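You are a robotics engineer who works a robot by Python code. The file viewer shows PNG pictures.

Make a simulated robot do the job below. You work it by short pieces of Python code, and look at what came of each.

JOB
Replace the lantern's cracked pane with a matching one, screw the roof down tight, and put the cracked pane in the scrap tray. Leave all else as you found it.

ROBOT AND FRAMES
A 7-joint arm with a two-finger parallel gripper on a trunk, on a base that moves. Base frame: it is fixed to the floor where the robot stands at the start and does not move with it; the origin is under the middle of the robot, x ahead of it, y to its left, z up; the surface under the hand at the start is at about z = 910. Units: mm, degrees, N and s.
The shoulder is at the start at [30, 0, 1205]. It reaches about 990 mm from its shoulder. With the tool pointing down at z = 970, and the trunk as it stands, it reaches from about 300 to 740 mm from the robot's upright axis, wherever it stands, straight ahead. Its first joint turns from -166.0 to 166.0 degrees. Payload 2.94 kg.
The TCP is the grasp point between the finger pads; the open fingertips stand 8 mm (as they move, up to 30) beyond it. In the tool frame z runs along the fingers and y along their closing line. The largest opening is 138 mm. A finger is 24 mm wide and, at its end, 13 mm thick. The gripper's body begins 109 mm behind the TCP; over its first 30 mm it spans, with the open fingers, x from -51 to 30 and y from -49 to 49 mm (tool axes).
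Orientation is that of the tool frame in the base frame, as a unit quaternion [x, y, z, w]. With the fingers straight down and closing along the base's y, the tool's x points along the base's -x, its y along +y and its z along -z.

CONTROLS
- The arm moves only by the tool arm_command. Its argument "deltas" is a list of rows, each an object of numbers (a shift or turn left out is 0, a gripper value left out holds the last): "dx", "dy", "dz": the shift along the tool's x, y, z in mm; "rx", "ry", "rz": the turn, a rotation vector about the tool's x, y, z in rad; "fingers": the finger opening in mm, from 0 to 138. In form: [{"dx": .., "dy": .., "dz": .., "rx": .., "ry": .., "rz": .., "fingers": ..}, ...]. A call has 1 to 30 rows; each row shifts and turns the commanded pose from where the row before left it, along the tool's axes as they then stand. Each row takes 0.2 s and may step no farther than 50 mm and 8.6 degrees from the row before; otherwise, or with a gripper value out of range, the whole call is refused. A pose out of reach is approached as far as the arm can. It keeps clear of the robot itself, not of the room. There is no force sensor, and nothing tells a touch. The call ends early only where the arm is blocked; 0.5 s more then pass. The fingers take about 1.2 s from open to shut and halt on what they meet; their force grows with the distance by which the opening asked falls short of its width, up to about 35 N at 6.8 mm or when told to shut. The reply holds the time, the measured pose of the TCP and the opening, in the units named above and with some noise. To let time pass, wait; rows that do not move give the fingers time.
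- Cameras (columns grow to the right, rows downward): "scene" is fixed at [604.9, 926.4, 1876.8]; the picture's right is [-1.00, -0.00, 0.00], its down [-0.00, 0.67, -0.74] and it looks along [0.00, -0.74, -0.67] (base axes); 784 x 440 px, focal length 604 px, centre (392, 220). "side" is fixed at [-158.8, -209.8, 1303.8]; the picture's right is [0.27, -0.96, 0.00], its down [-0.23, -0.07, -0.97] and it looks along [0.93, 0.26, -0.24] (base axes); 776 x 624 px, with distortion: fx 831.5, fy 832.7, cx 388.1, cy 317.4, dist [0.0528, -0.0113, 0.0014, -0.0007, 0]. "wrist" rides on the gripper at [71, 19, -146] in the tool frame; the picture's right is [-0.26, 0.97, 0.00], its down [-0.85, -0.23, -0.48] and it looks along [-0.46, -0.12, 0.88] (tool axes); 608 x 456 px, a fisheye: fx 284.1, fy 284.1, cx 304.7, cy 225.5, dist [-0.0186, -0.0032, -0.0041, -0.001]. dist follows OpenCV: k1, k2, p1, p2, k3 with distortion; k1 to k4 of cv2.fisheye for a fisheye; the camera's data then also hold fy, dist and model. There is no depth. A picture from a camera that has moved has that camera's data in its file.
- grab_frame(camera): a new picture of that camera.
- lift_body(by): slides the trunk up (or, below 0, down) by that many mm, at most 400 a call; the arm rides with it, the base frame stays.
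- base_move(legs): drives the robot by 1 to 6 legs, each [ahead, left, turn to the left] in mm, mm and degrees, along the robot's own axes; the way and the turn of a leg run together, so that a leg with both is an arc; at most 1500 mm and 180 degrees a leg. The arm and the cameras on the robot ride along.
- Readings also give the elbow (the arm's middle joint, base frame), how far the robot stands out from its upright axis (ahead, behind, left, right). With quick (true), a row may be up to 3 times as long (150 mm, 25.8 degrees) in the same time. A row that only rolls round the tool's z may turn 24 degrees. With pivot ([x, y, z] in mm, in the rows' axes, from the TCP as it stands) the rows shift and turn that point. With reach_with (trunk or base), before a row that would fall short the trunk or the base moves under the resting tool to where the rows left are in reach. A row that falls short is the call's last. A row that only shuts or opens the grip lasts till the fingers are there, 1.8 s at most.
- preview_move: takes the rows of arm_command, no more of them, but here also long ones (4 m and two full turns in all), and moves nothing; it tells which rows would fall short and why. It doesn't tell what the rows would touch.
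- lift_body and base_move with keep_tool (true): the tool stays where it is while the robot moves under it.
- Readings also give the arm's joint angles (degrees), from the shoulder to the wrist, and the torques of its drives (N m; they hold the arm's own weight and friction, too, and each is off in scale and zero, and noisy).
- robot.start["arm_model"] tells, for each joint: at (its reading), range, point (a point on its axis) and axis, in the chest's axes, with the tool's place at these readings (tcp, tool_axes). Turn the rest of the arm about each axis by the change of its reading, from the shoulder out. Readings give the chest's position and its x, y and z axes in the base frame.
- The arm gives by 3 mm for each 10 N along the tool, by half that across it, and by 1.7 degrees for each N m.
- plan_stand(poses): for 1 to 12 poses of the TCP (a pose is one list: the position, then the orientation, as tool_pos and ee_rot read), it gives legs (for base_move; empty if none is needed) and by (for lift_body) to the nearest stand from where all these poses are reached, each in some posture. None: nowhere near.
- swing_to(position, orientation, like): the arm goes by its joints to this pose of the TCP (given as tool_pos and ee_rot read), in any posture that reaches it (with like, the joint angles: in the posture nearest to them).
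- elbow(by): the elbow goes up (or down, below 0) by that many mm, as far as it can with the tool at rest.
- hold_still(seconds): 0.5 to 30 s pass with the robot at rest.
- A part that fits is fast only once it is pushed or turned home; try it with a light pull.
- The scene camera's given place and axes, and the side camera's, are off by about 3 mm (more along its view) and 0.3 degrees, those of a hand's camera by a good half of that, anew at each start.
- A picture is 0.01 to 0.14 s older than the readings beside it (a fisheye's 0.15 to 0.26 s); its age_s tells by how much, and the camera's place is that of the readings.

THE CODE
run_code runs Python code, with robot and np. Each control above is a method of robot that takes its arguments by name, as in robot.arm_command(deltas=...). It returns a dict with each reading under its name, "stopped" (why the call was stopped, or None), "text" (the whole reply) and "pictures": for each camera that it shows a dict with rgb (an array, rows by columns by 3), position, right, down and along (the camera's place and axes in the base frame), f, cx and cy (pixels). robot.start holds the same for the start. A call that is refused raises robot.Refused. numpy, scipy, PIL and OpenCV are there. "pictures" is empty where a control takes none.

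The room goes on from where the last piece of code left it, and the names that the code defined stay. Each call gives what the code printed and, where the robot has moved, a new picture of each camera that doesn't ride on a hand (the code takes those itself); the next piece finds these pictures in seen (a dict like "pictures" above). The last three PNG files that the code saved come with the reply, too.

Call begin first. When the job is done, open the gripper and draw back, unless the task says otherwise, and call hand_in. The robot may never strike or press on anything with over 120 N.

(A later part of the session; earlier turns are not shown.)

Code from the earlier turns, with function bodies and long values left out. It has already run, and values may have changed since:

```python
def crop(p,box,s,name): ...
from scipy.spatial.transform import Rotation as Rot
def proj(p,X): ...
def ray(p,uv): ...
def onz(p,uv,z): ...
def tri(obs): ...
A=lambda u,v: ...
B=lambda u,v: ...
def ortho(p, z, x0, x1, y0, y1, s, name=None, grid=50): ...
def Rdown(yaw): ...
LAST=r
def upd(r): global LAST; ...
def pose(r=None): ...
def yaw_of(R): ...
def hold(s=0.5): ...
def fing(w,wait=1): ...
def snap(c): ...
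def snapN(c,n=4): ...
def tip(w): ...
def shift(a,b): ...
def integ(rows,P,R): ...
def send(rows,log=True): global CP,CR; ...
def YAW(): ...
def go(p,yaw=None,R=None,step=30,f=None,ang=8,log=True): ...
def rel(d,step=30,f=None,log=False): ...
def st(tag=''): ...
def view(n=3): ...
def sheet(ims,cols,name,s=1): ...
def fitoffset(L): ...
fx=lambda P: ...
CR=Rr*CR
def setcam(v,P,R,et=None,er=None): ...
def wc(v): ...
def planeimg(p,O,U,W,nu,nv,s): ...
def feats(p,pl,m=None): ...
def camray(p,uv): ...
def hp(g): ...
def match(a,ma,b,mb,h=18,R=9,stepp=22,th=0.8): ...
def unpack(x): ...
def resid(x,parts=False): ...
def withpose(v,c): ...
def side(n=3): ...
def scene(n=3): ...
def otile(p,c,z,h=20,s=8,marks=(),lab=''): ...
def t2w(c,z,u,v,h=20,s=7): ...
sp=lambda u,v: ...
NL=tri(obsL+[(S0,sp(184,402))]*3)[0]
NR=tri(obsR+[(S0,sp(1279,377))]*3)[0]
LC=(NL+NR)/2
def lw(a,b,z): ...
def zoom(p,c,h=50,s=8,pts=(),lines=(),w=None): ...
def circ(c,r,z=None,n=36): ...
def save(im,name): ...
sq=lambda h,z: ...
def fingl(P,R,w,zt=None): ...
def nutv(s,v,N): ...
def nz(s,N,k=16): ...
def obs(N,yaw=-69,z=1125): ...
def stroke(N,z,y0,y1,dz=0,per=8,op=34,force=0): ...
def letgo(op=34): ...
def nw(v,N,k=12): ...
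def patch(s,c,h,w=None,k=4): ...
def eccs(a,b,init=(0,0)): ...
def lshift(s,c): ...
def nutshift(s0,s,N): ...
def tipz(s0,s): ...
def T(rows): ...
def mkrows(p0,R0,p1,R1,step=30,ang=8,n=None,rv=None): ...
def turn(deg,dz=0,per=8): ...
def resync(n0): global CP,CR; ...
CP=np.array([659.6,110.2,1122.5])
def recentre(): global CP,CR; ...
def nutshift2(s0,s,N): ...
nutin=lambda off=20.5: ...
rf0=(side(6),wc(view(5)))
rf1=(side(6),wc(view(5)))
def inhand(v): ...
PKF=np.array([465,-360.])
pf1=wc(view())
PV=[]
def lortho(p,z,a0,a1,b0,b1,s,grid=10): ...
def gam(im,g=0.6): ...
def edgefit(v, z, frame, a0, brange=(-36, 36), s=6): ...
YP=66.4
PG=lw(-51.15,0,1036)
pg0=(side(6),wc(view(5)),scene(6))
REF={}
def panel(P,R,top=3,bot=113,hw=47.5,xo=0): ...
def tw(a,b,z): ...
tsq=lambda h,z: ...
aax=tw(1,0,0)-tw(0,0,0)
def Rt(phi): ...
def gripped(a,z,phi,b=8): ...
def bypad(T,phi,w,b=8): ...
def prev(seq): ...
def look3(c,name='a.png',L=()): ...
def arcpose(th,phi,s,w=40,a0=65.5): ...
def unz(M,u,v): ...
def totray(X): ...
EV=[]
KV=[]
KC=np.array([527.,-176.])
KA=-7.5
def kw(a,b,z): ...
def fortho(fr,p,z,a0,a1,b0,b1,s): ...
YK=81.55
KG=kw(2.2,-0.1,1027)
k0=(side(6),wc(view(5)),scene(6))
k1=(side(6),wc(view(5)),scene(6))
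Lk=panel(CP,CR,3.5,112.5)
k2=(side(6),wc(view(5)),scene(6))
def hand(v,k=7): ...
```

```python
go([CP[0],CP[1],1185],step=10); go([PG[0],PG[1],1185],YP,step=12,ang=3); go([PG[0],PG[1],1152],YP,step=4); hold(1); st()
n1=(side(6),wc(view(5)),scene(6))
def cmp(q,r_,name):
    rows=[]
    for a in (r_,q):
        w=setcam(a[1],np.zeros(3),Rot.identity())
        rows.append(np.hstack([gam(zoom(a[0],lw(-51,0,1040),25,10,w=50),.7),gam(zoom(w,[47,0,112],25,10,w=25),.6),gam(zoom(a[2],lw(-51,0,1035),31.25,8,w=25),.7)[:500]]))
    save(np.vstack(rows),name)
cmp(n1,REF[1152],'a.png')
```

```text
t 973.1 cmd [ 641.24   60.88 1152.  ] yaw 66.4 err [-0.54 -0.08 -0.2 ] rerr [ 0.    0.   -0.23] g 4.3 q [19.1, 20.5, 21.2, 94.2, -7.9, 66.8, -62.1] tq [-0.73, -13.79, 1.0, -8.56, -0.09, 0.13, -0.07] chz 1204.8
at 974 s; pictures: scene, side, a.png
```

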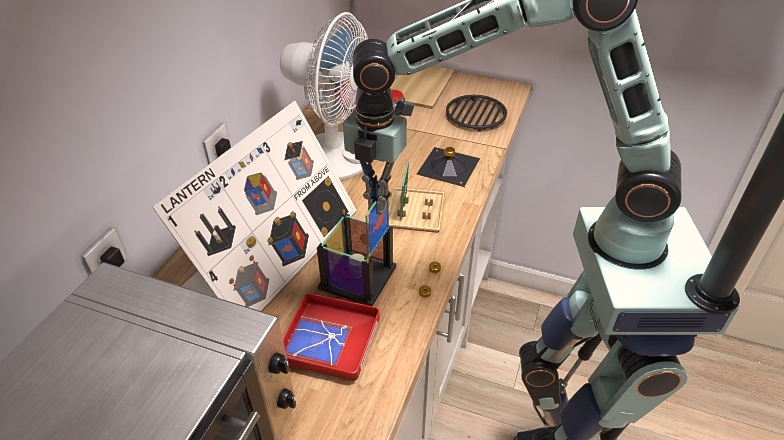

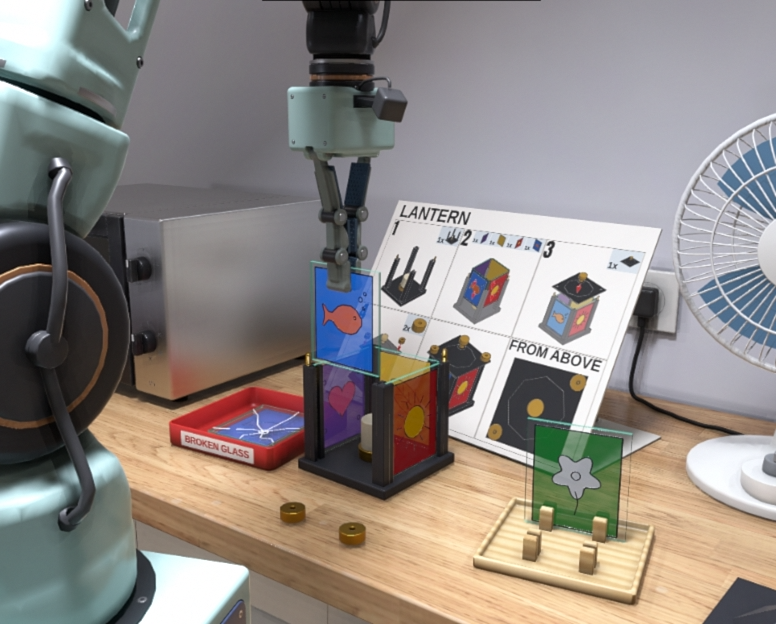

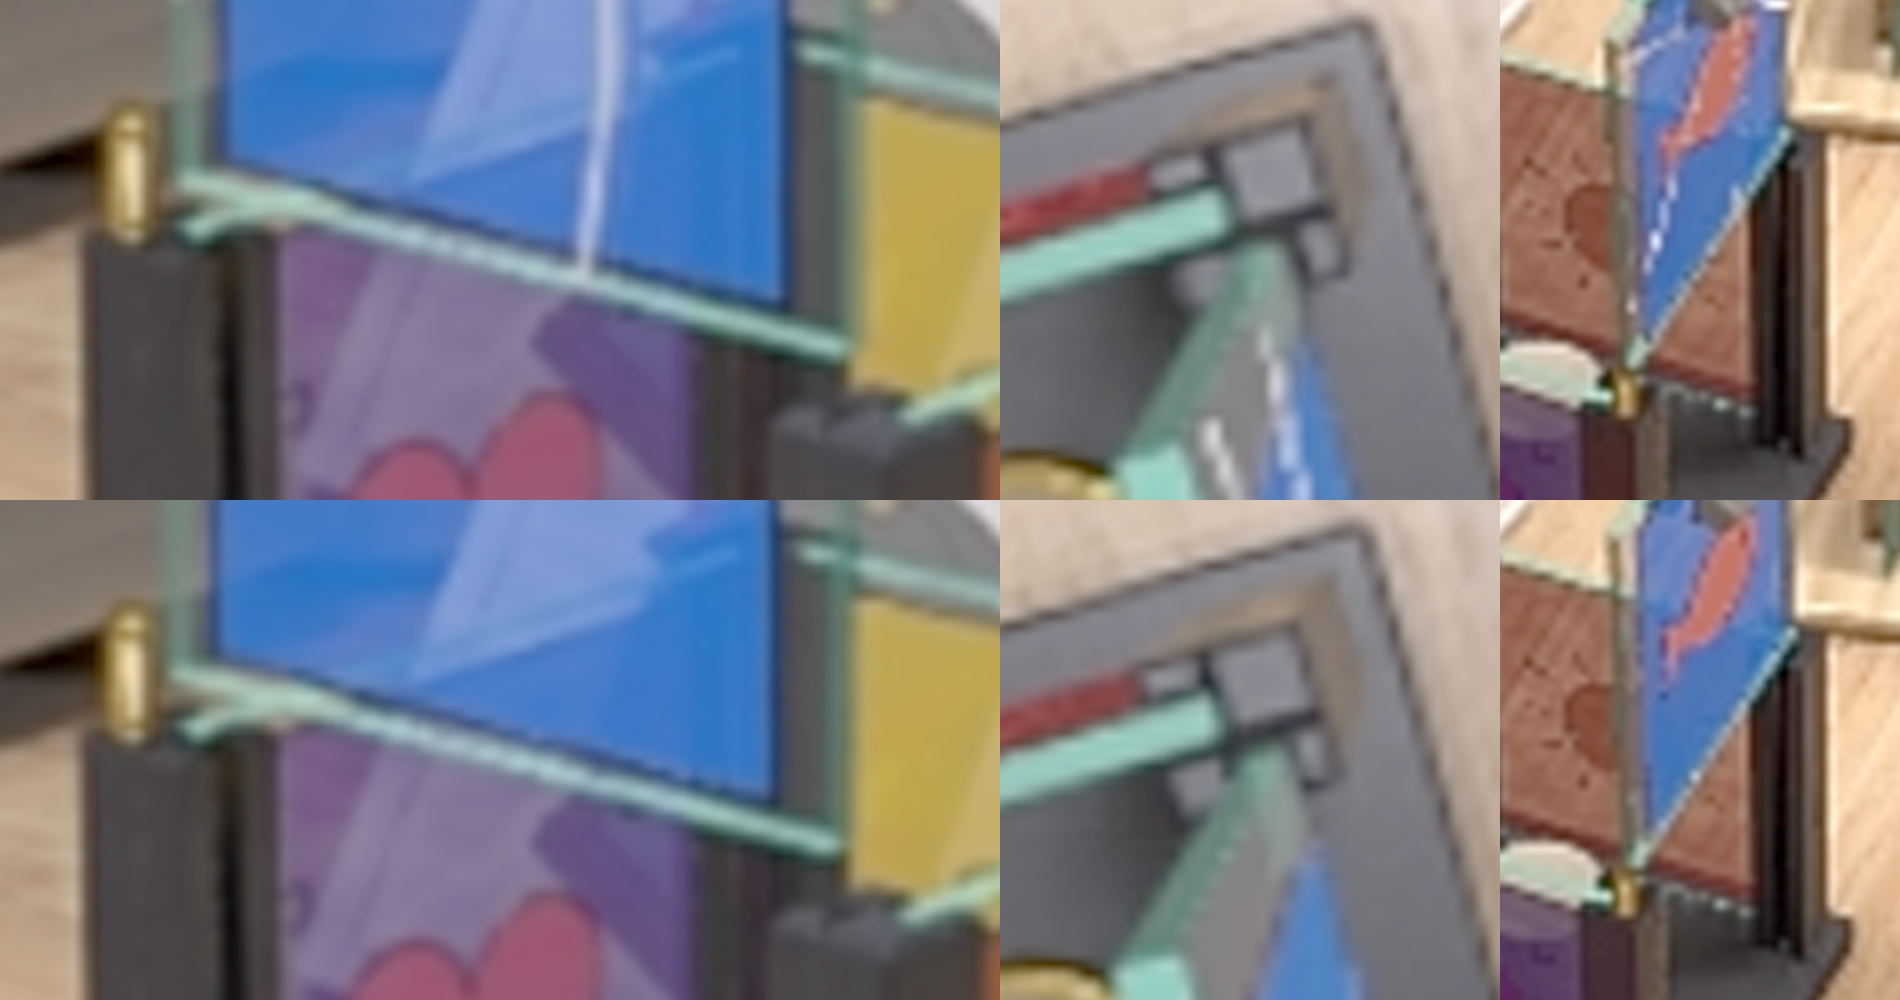

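```python
PG2=lw(-51.15+0.7,-0.2,1036)
go([PG2[0],PG2[1],1156],YP,step=2,log=False); go([PG2[0],PG2[1],1152],YP,step=2,log=False); hold(1); st()
n1=(side(6),wc(view(5)),scene(6)); cmp(n1,REF[1152],'a.png')
t0=np.mean([hold(.5)['joint torques'][1] for i in range(2)])
for z in (1149,1147,1146,1145,1144,1143,1142,1140,1138,1135):
    go([PG2[0],PG2[1],z],YP,step=1,log=False); hold(.5); print(z,LAST['joint torques'],LAST['tool_pos'])
    if LAST['joint torques'][1]-t0>1.2: print('contact'); break
n2=(side(6),wc(view(5)),scene(6)); cmp(n2,REF[1135],'b.png')
```

```text
t 976.5 cmd [ 641.8    60.41 1152.  ] yaw 66.4 err [-0.8   1.39  1.  ] rerr [ 0.    0.   -0.23] g 4.3 q [19.0, 20.7, 21.2, 93.9, -8.0, 66.9, -62.1] tq [-0.83, -13.97, 1.05, -8.47, -0.07, 0.14, -0.06] chz 1204.8
1149 [-0.84, -14.11, 0.92, -8.47, -0.07, 0.15, -0.04] [642.9, 61.3, 1149.6]
1147 [-0.98, -14.09, 1.12, -8.6, -0.06, 0.14, -0.05] [642.6, 60.2, 1147.0]
1146 [-0.74, -14.19, 0.92, -8.63, -0.07, 0.16, -0.05] [642.4, 60.2, 1146.1]
1145 [-0.93, -14.04, 1.11, -8.49, -0.07, 0.15, -0.05] [642.2, 60.0, 1144.6]
1144 [-0.85, -14.15, 1.02, -8.59, -0.1, 0.13, -0.05] [641.8, 61.0, 1144.3]
1143 [-0.87, -13.65, 0.89, -8.43, -0.19, 0.01, 0.01] [642.1, 60.1, 1142.8]
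1142 [-0.89, -13.95, 0.94, -8.59, -0.1, 0.07, -0.04] [641.8, 61.2, 1142.5]
1140 [-0.89, -13.78, 0.97, -8.48, -0.08, 0.02, -0.05] [641.5, 60.4, 1139.1]
1138 [-0.92, -14.31, 1.15, -8.63, -0.09, 0.06, -0.06] [641.9, 60.6, 1138.0]
1135 [-0.89, -14.3, 1.13, -8.58, -0.07, 0.05, -0.03] [642.0, 60.2, 1134.4]
at 991 s; pictures: scene, side, a.png, b.png
```

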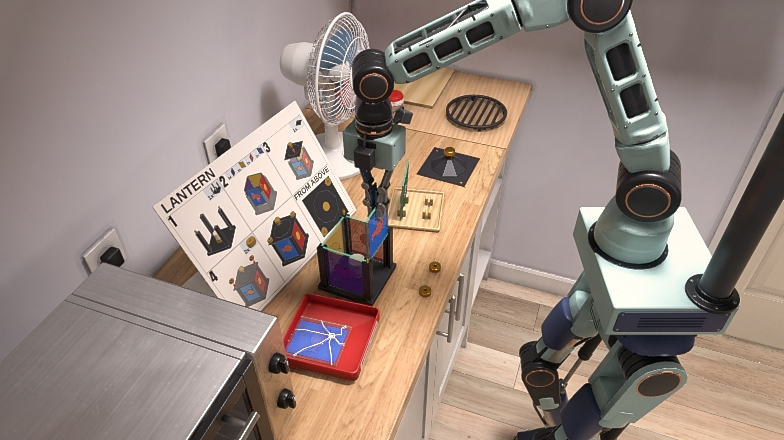

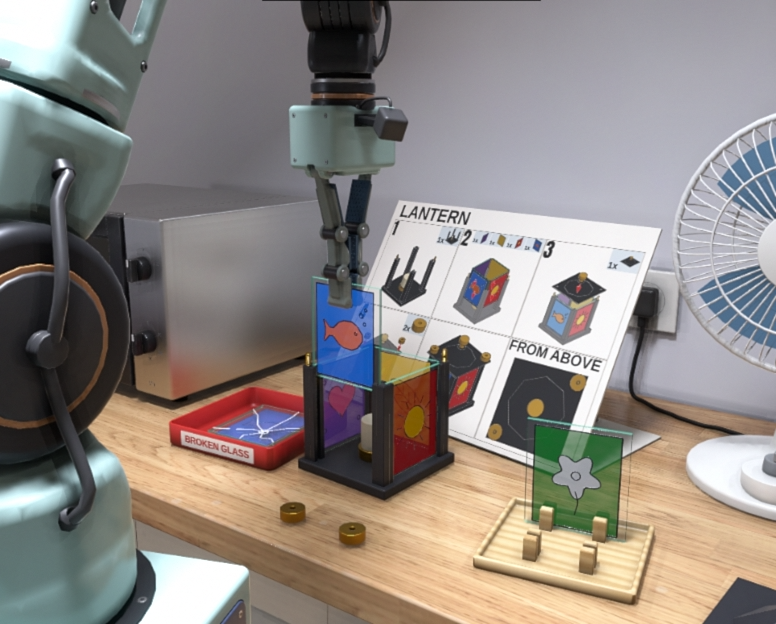

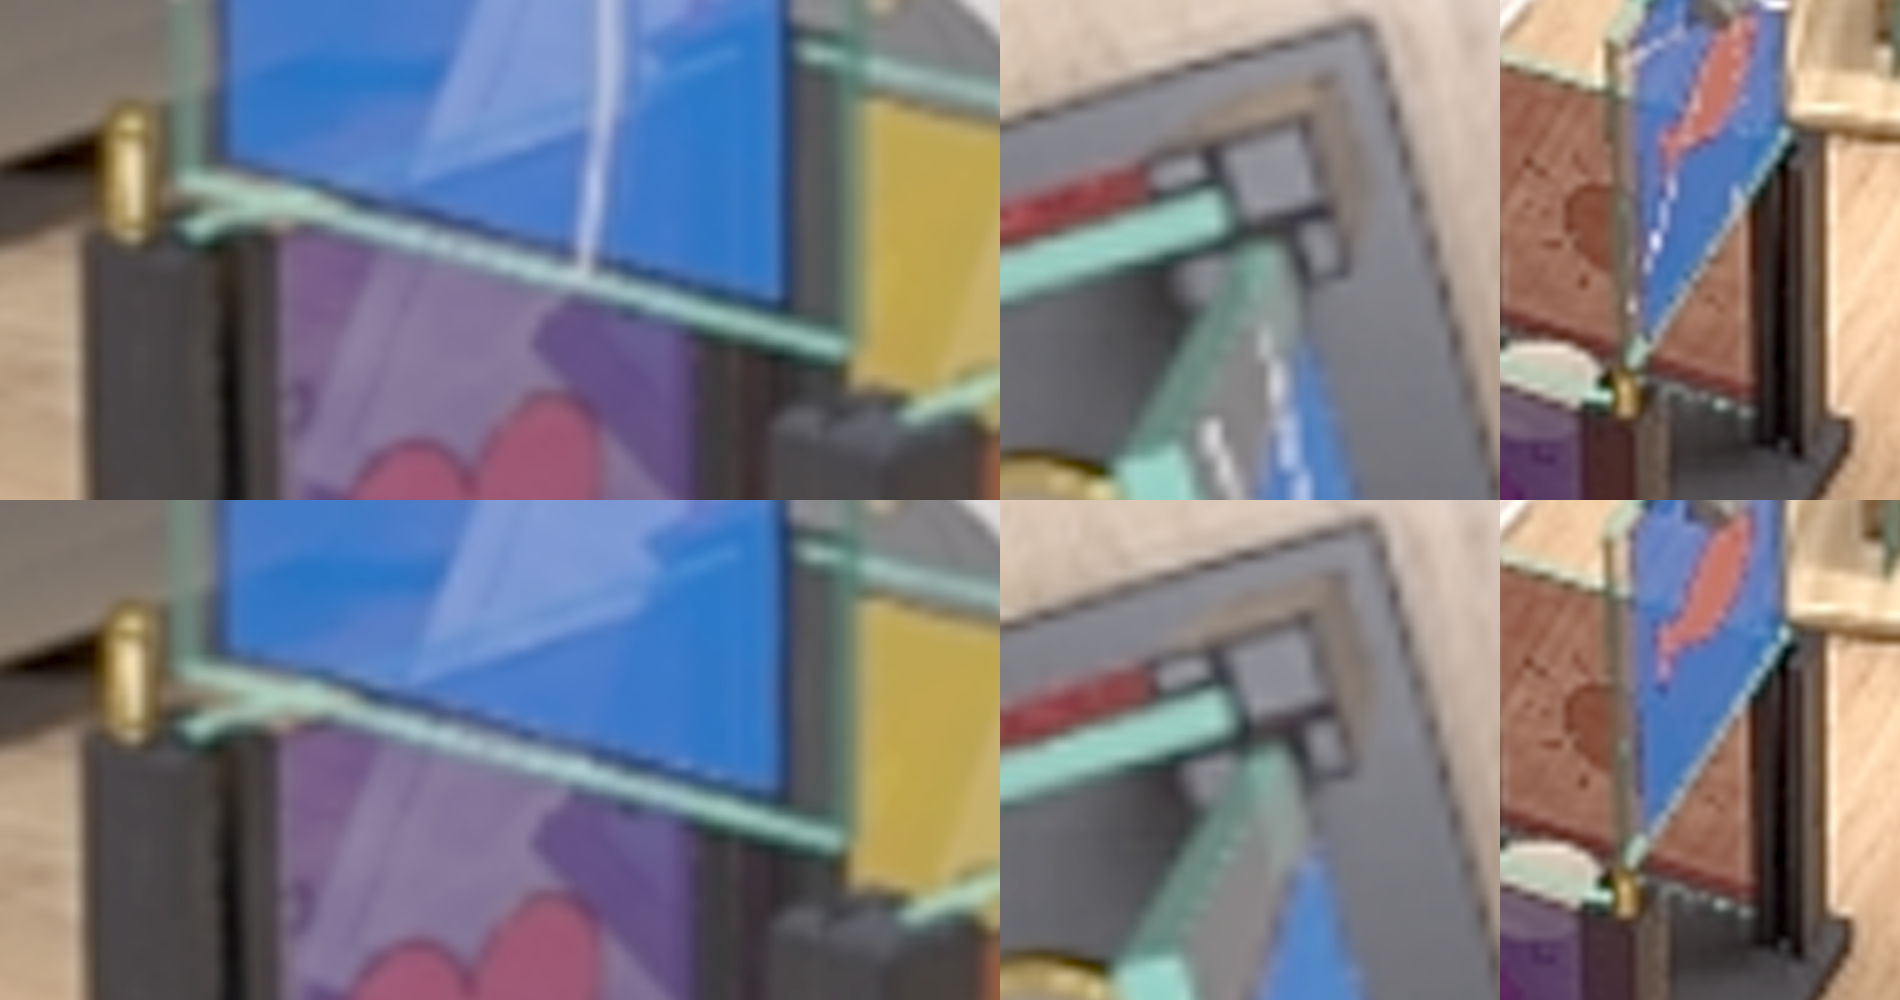

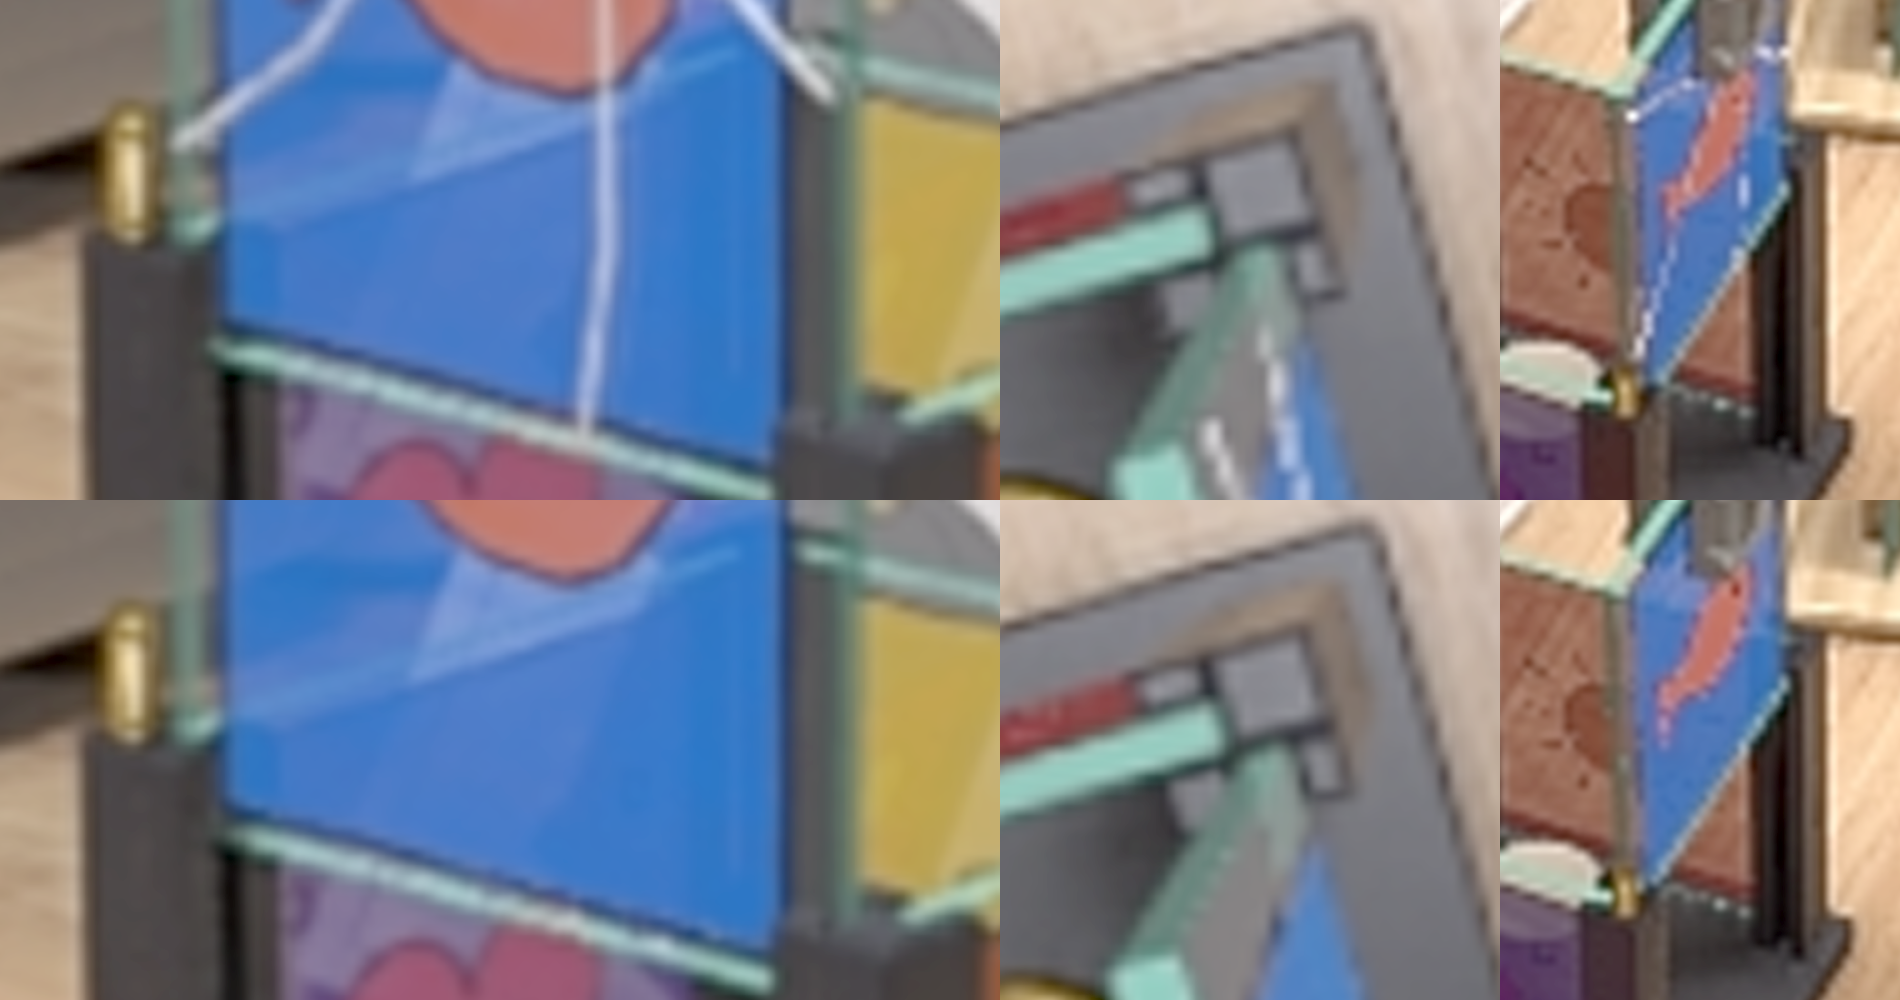

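```python
PG3=lw(-51.15+0.1,-0.1,1036)
ok=True
for z in (1125,1110,1095,1080,1065,1050,1042):
    go([PG3[0],PG3[1],z],YP,step=2.5,log=False); hold(.5); print(z,LAST['joint torques'],LAST['tool_pos'])
    if LAST['joint torques'][1]>-12.8: ok=False; print('resistance'); break
if ok:
    t0=LAST['joint torques'][1]
    for z in np.arange(1039,1031.9,-1):
        go([PG3[0],PG3[1],z],YP,step=1,log=False); hold(.5); print(z,LAST['joint torques'],LAST['tool_pos'])
        if LAST['joint torques'][1]-t0>1.3: print('seated'); break
n3=(side(6),wc(view(5)))
sheet([gam(zoom(q[0],lw(-20,0,985),80,5,w=85),.8) for q in (pg0,n3)],2,'a.png')
```

```text
1125 [-0.84, -14.15, 1.06, -8.39, -0.07, 0.16, -0.05] [641.5, 59.8, 1124.5]
1110 [-1.04, -14.69, 1.08, -8.22, -0.07, 0.16, -0.05] [640.4, 60.5, 1110.3]
1095 [-0.85, -14.54, 1.01, -8.08, -0.05, 0.14, -0.06] [641.8, 61.2, 1094.9]
1080 [-0.94, -14.74, 1.22, -8.09, -0.06, 0.14, -0.06] [641.8, 61.5, 1079.6]
1065 [-0.82, -15.1, 1.3, -7.95, -0.03, 0.08, -0.06] [641.6, 61.2, 1064.3]
1050 [-0.84, -15.17, 1.21, -7.75, -0.04, 0.19, -0.05] [642.0, 61.0, 1050.2]
1042 [-0.83, -15.22, 1.3, -7.66, -0.07, 0.15, -0.06] [642.6, 61.2, 1041.9]
1039.0 [-0.91, -15.33, 1.26, -7.69, -0.06, 0.16, -0.03] [641.2, 60.9, 1038.3]
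1038.0 [-1.01, -15.34, 1.23, -7.65, -0.08, 0.1, -0.04] [640.5, 61.2, 1037.8]
1037.0 [-0.92, -15.06, 1.27, -7.7, -0.06, 0.11, -0.05] [640.5, 61.2, 1037.4]
1036.0 [-1.0, -15.21, 1.31, -7.55, -0.04, 0.09, -0.05] [641.6, 60.8, 1035.8]
1035.0 [-0.81, -15.21, 1.17, -7.58, -0.07, 0.11, -0.04] [641.7, 60.8, 1035.5]
1034.0 [-0.54, -13.78, 0.86, -6.41, -0.1, 0.17, -0.06] [641.7, 61.0, 1035.4]
seated
at 1013 s; pictures: scene, side, a.png
```

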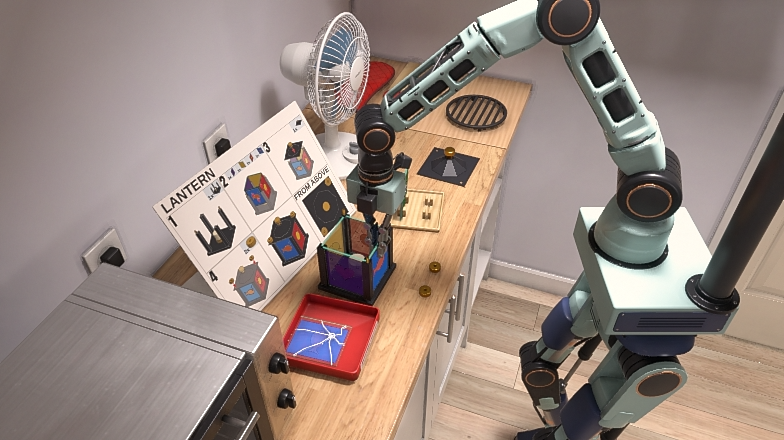

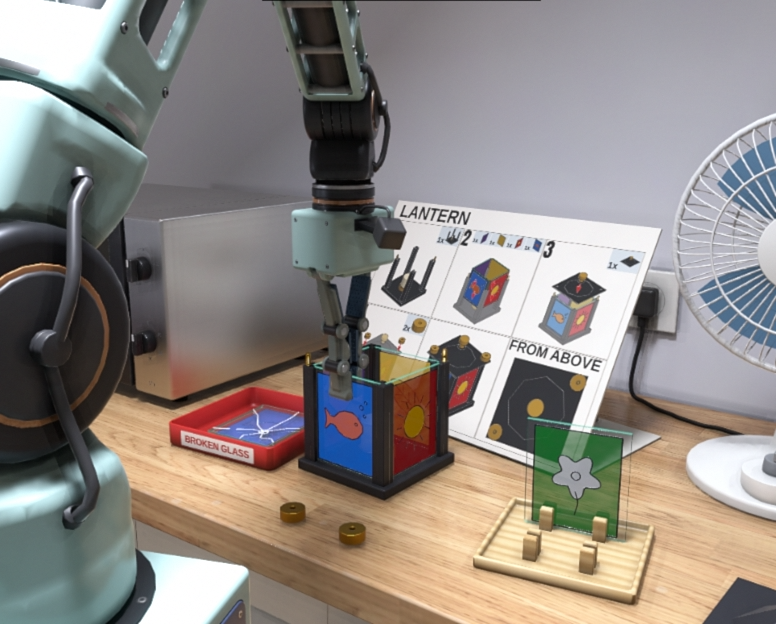

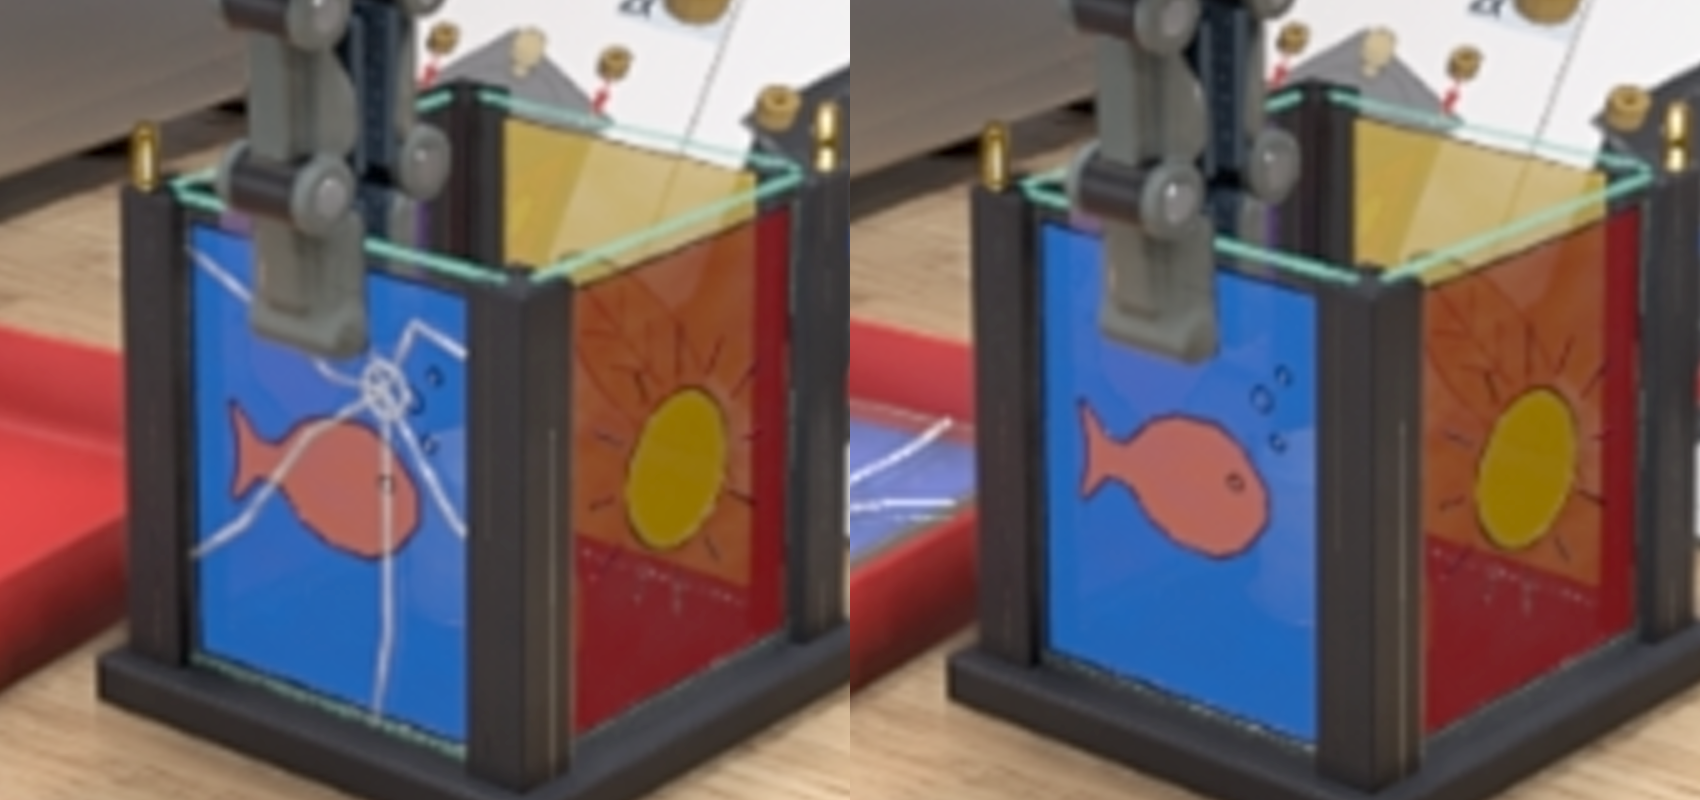

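```python
go([CP[0],CP[1],1035],YP,log=False); fing(9,1); fing(20,2); go([CP[0],CP[1],1085],YP,step=5); go([CP[0],CP[1],1130],YP,f=138); hold(1)
p=lw(25,0,1085); go([p[0],p[1],1120],-24); go(p,-24,step=10); chk=wc(view(5)); sK=side(6)
print(edgefit(chk,1032,lw,-51)[:4],lshift(sK,scene()))
sheet([gam(lortho(v,1033,-70,70,-70,70,6,0)) for v in (PV[3],chk)],2,'a.png')
recentre(); fing(42); go([560,-60,1180],21); go([*PKF,1170],21); go([*PKF,1020],21,step=15); go([*PKF,977.3],21,step=4); hold(1); st()
pf2=wc(view(5))
sheet([inhand(v) for v in (pf1,pf2)],2,'b.png')
```

```text
(np.float64(-51.25214720892295), np.float64(0.0035084662520135875), np.float64(52.666666666666664), np.float64(-54.33333333333333)) [-0.07 -0.05  0.15 -0.3   0.25 -0.46 -0.68  0.89]
recentre t 1027.9 cmd [ 600.   60. 1220.] yaw 0.0 err [-1.  -0.1  1.7] rerr [-0.11  0.11  0.  ] g 138.0 q [2.5, 10.5, -0.1, 95.0, 0.0, 74.5, -2.7] tq [-0.87, -11.63, -0.09, -8.64, -0.05, 0.16, -0.04] chz 1204.9
 t 1039.3 cmd [ 464.99 -360.01  977.3 ] yaw 21.0 err [-0.59  0.41 -0.2 ] rerr [ 0.    0.   -0.13] g 42.2 q [46.2, 40.5, -12.3, 92.3, 10.9, 48.2, -83.8] tq [-0.9, -17.48, -1.5, -7.11, -0.07, 0.14, -0.06] chz 1204.9
at 1040 s; pictures: scene, side, a.png, b.png
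```

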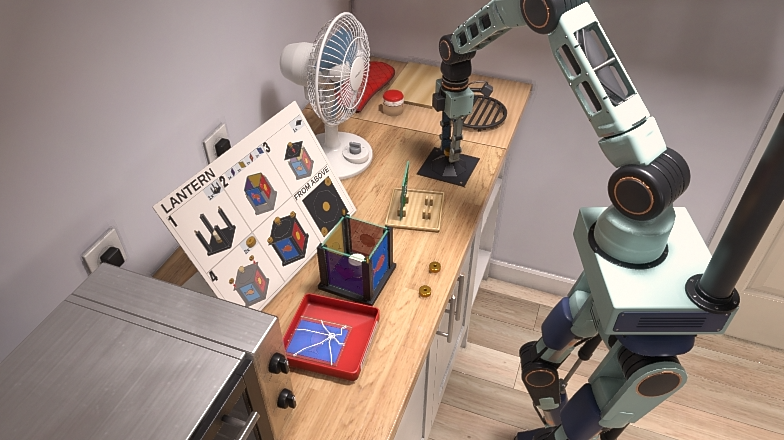

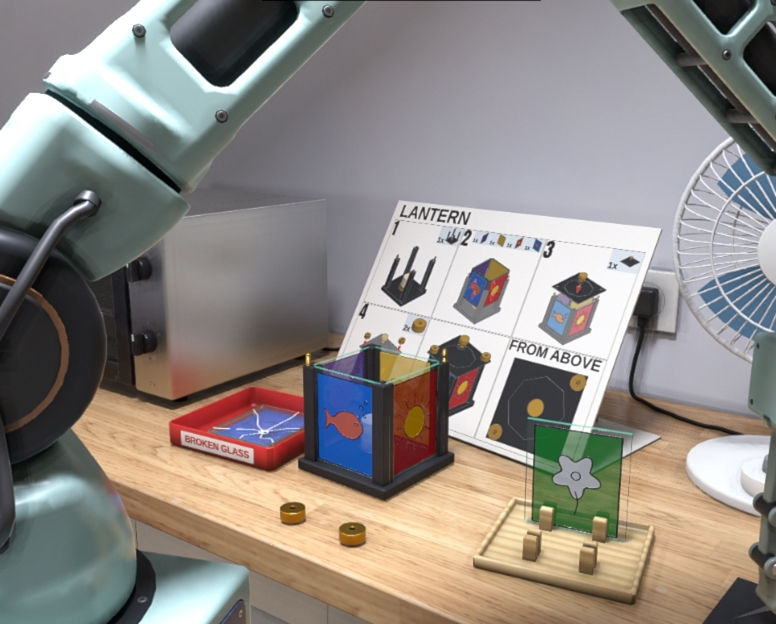

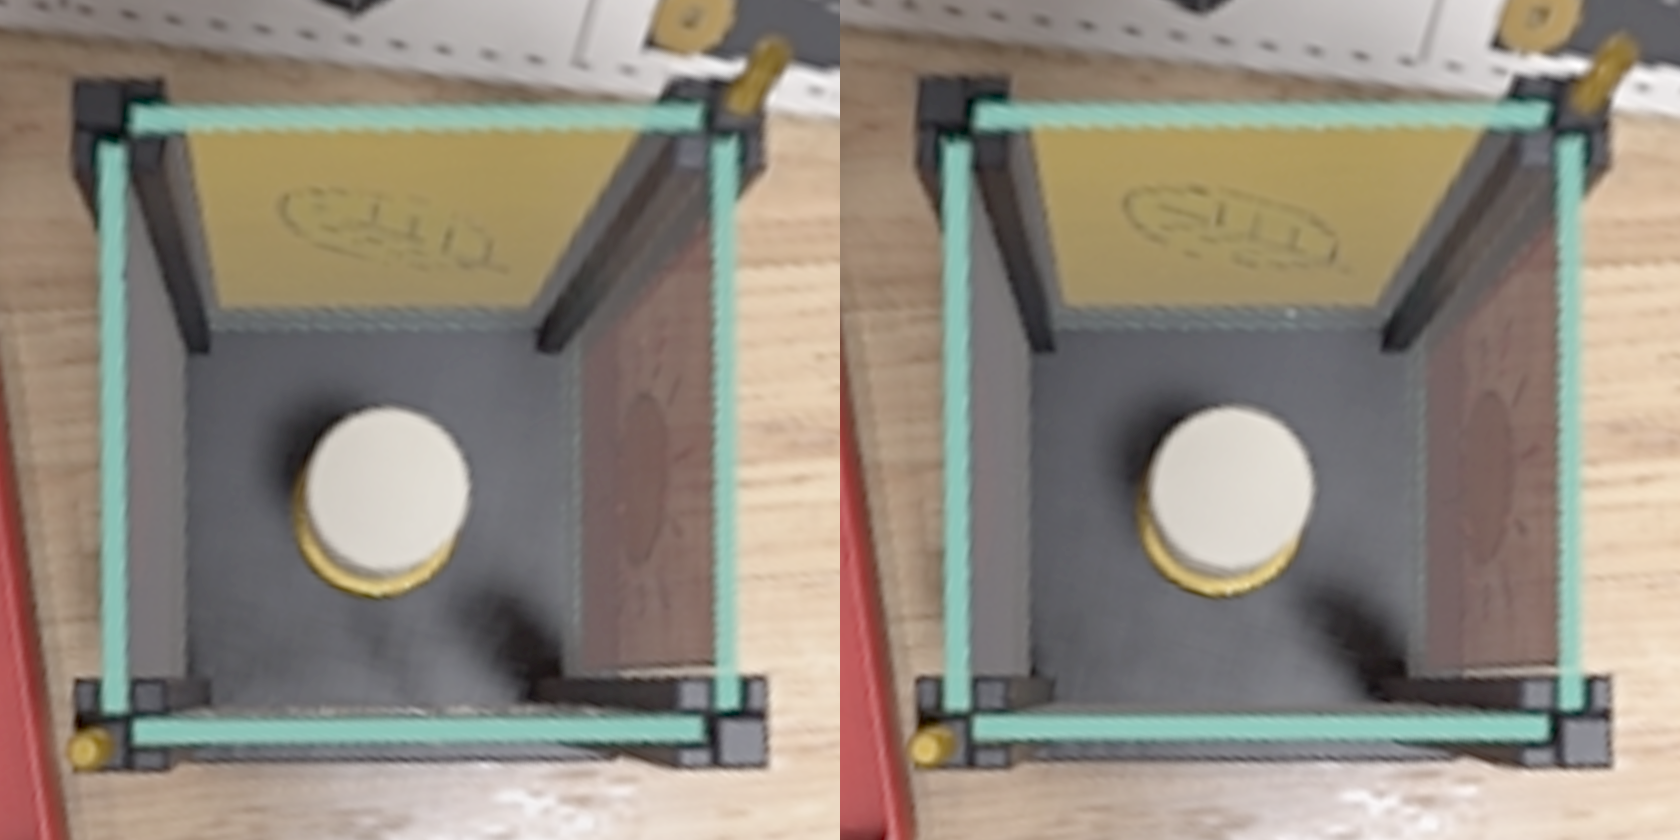

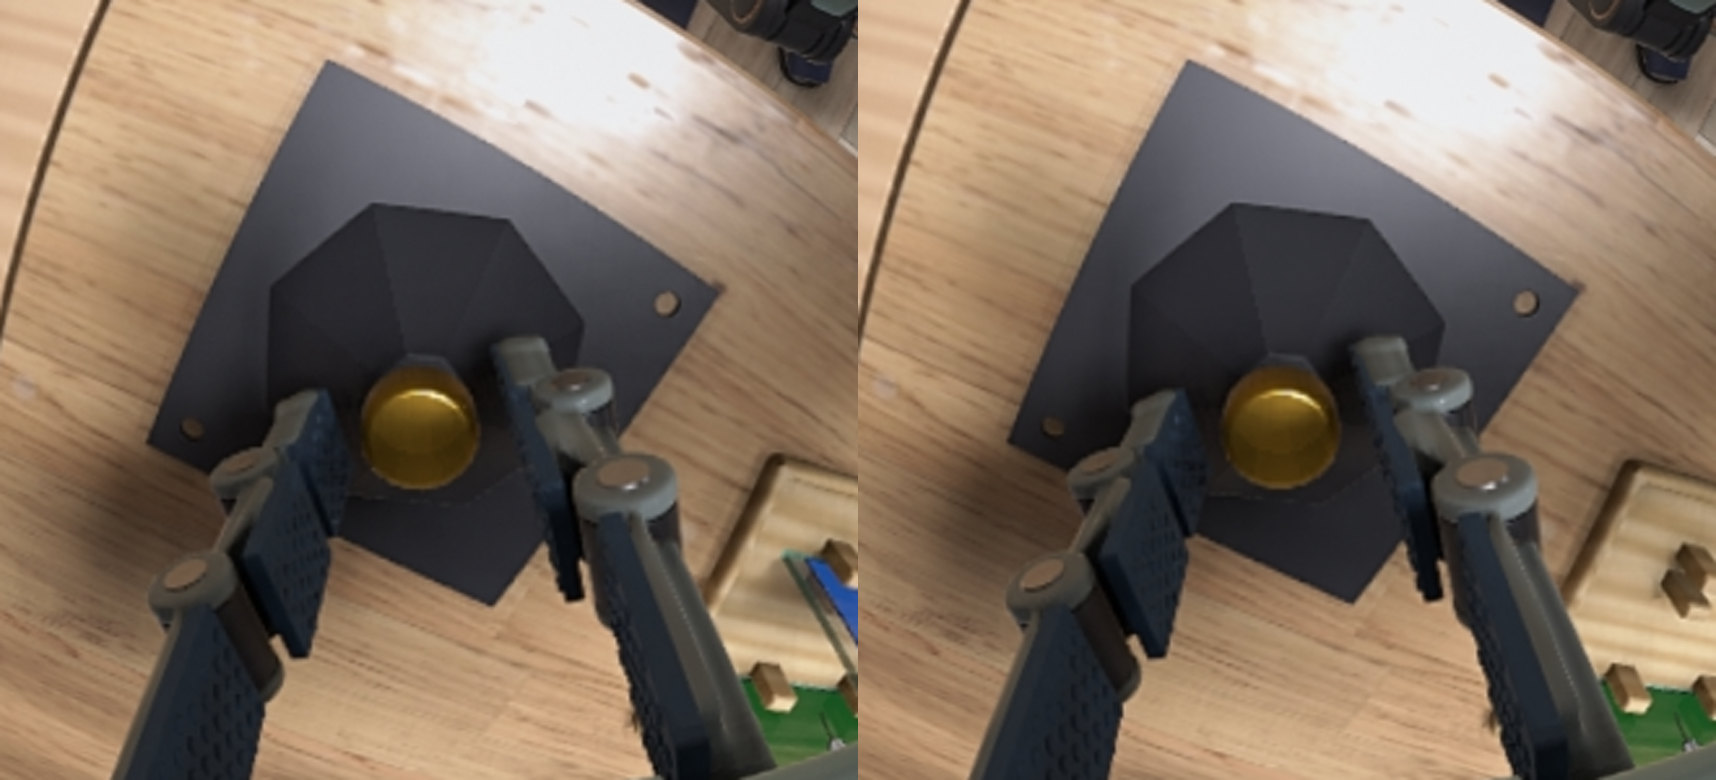

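```python
fing(31,1); fing(0,2); st('knob'); rel([0,0,20],step=4); go([*PKF,1165],step=15); go([560,-60,1165],step=15); go([LC[0],LC[1],1165],step=12); go([LC[0],LC[1],1137],step=5); go([LC[0],LC[1],1117],step=3); hold(1); st()
rf3=(side(6),wc(view(5)))
def roofcmp(q,name):
    rows=[]
    for a in (rf1,q):
        w=setcam(a[1],np.zeros(3),Rot.identity())
        rows.append(np.hstack([gam(zoom(a[0],NL,20,11),.7),gam(zoom(w,[0,75.6,65],14,440/28),.55),gam(zoom(w,[0,-75.6,65],14,440/28),.55),gam(zoom(a[0],NR,20,11),.7)]))
    save(np.vstack(rows),name)
roofcmp(rf3,'a.png')
```

```text
knob t 1041.7 cmd [ 464.99 -360.01  977.3 ] yaw 21.0 err [-0.69  0.41 -0.2 ] rerr [ 0.    0.   -0.13] g 27.6 q [46.2, 40.5, -12.3, 92.3, 10.9, 48.2, -83.8] tq [-0.94, -17.85, -1.46, -6.87, -0.04, -0.24, -0.03] chz 1204.9
 t 1058.1 cmd [ 688.09   40.22 1117.  ] yaw 21.0 err [-0.09 -1.42 -0.7 ] rerr [ 0.    0.   -0.13] g 27.6 q [5.3, 28.6, 1.2, 86.1, -0.6, 65.1, -24.9] tq [-0.93, -17.33, -0.17, -9.14, -0.07, 0.13, -0.03] chz 1204.9
at 1059 s; pictures: scene, side, a.png
```

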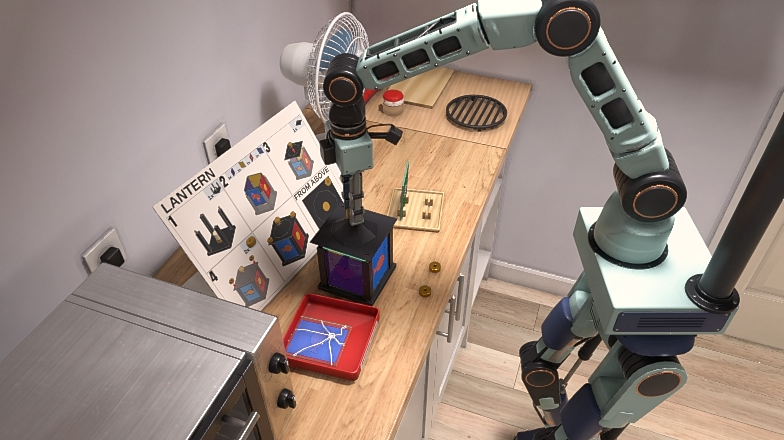

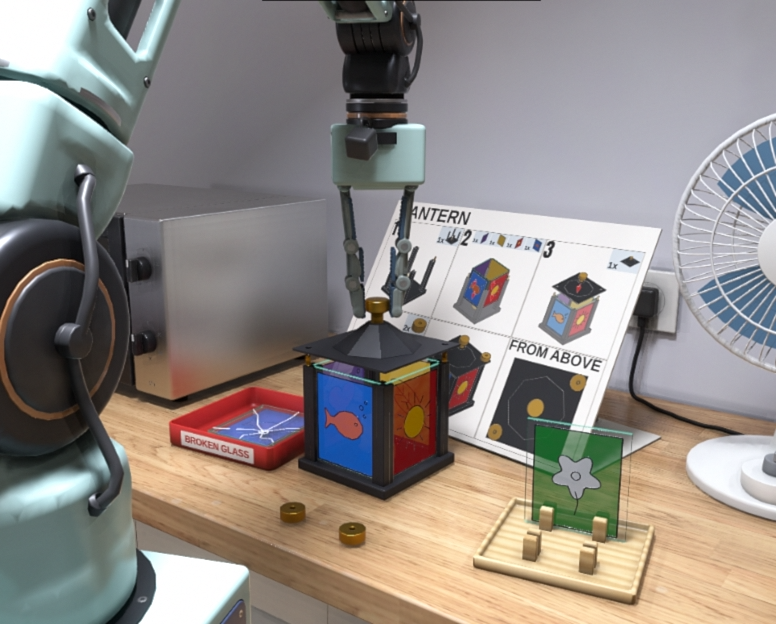

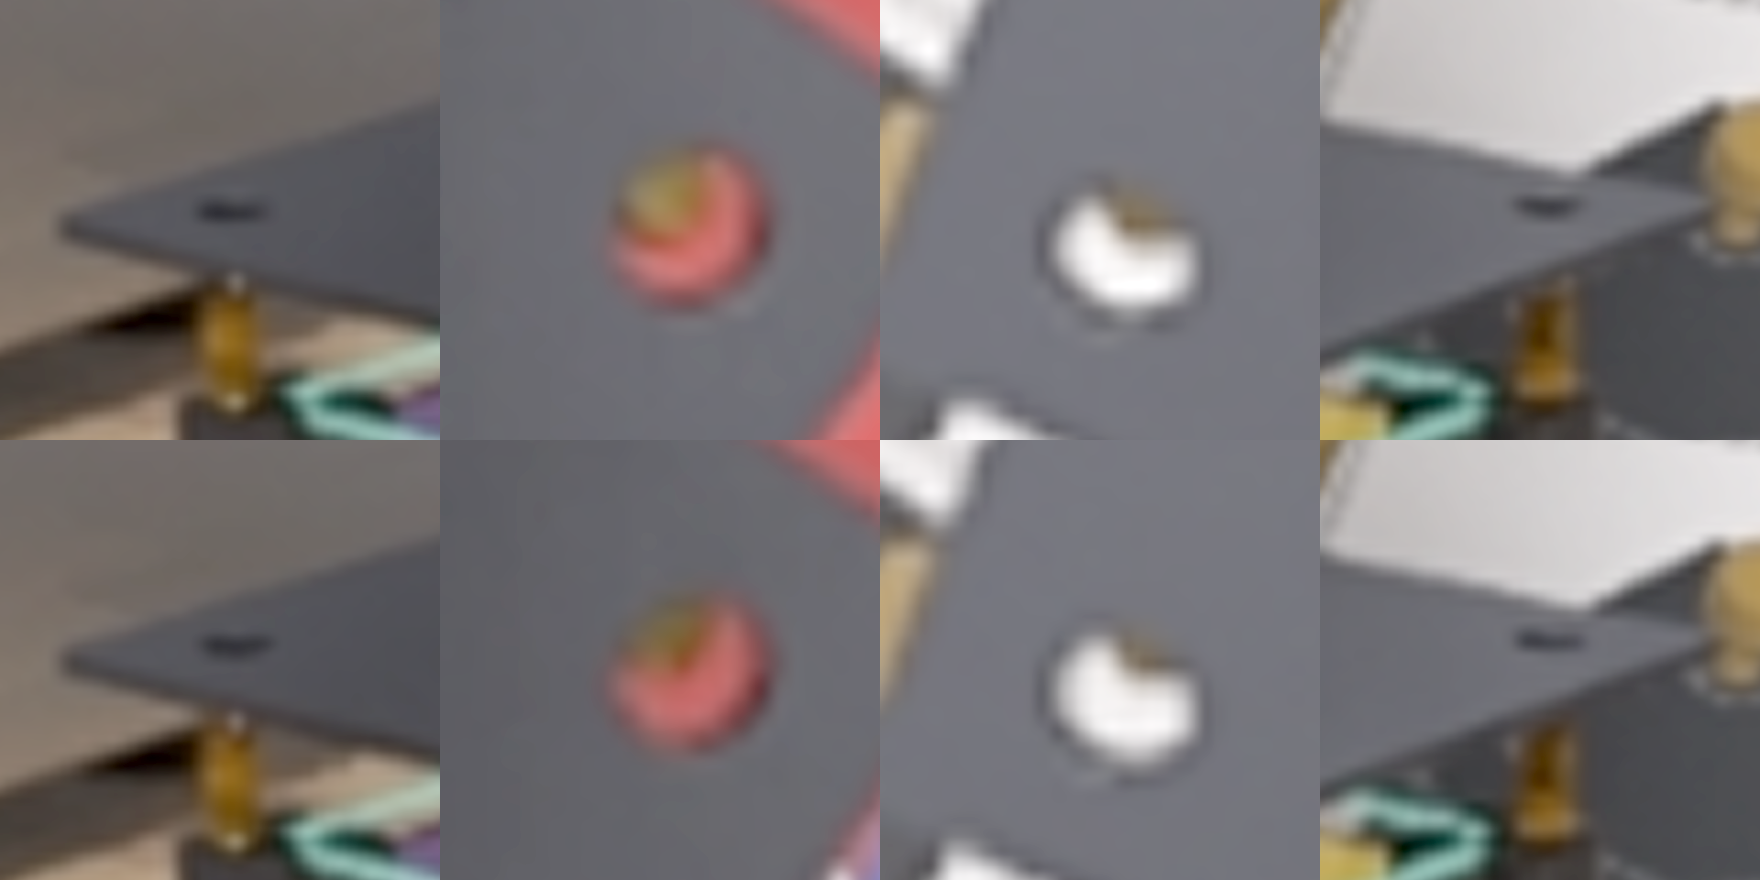

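```python
t0=LAST['joint torques'][1]
for z in (1115,1114,1113,1112,1111,1109,1107,1105,1103,1102,1101,1100,1099,1098):
    go([LC[0],LC[1]+0.2,z],step=1,log=False); hold(.5); print(z,LAST['joint torques'],LAST['tool_pos'])
    if LAST['joint torques'][1]-t0>1.6: print('contact'); break
rf4=(side(6),wc(view(5)))
save(np.vstack([zoom(q[0],lw(0,0,1050),45,7,w=100) for q in (rf0,rf4)]),'a.png')
sheet([inhand(q[1]) for q in (rf0,rf4)],2,'b.png')
```

```text
1115 [-0.88, -17.54, -0.13, -9.03, -0.06, 0.15, -0.05] [687.6, 40.0, 1114.7]
1114 [-0.78, -17.44, -0.14, -8.94, -0.06, 0.13, -0.09] [687.3, 41.6, 1114.3]
1113 [-1.14, -17.57, 0.23, -8.97, 0.1, 0.13, -0.06] [688.1, 41.1, 1112.7]
1112 [-1.19, -17.53, 0.14, -9.0, 0.06, 0.15, -0.09] [689.2, 40.5, 1112.2]
1111 [-1.08, -17.19, -0.04, -9.22, -0.03, 0.01, -0.06] [688.5, 40.6, 1110.6]
1109 [-1.07, -17.38, -0.04, -9.4, -0.06, -0.03, -0.08] [688.0, 40.4, 1109.2]
1107 [-0.82, -17.5, -0.3, -8.84, -0.05, 0.13, -0.06] [688.5, 41.1, 1108.0]
1105 [-0.97, -17.47, -0.19, -9.06, -0.06, 0.15, -0.07] [687.0, 42.0, 1105.2]
1103 [-1.05, -17.5, -0.04, -9.05, -0.06, 0.06, -0.07] [688.1, 40.8, 1104.0]
1102 [-0.85, -17.58, -0.31, -9.03, -0.07, 0.16, -0.06] [687.6, 40.5, 1101.3]
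1101 [-0.91, -17.5, -0.24, -8.73, -0.07, 0.16, -0.05] [688.8, 40.9, 1100.2]
1100 [-0.48, -16.92, 0.03, -8.3, 0.04, 0.2, -0.11] [689.0, 40.9, 1099.8]
1099 [-1.15, -16.51, -0.12, -7.8, -0.15, 0.05, 0.03] [689.0, 40.9, 1099.8]
1098 [-1.14, -13.89, -0.13, -7.04, -0.11, 0.23, 0.05] [689.0, 40.9, 1099.8]
contact
at 1076 s; pictures: scene, side, a.png, b.png
```

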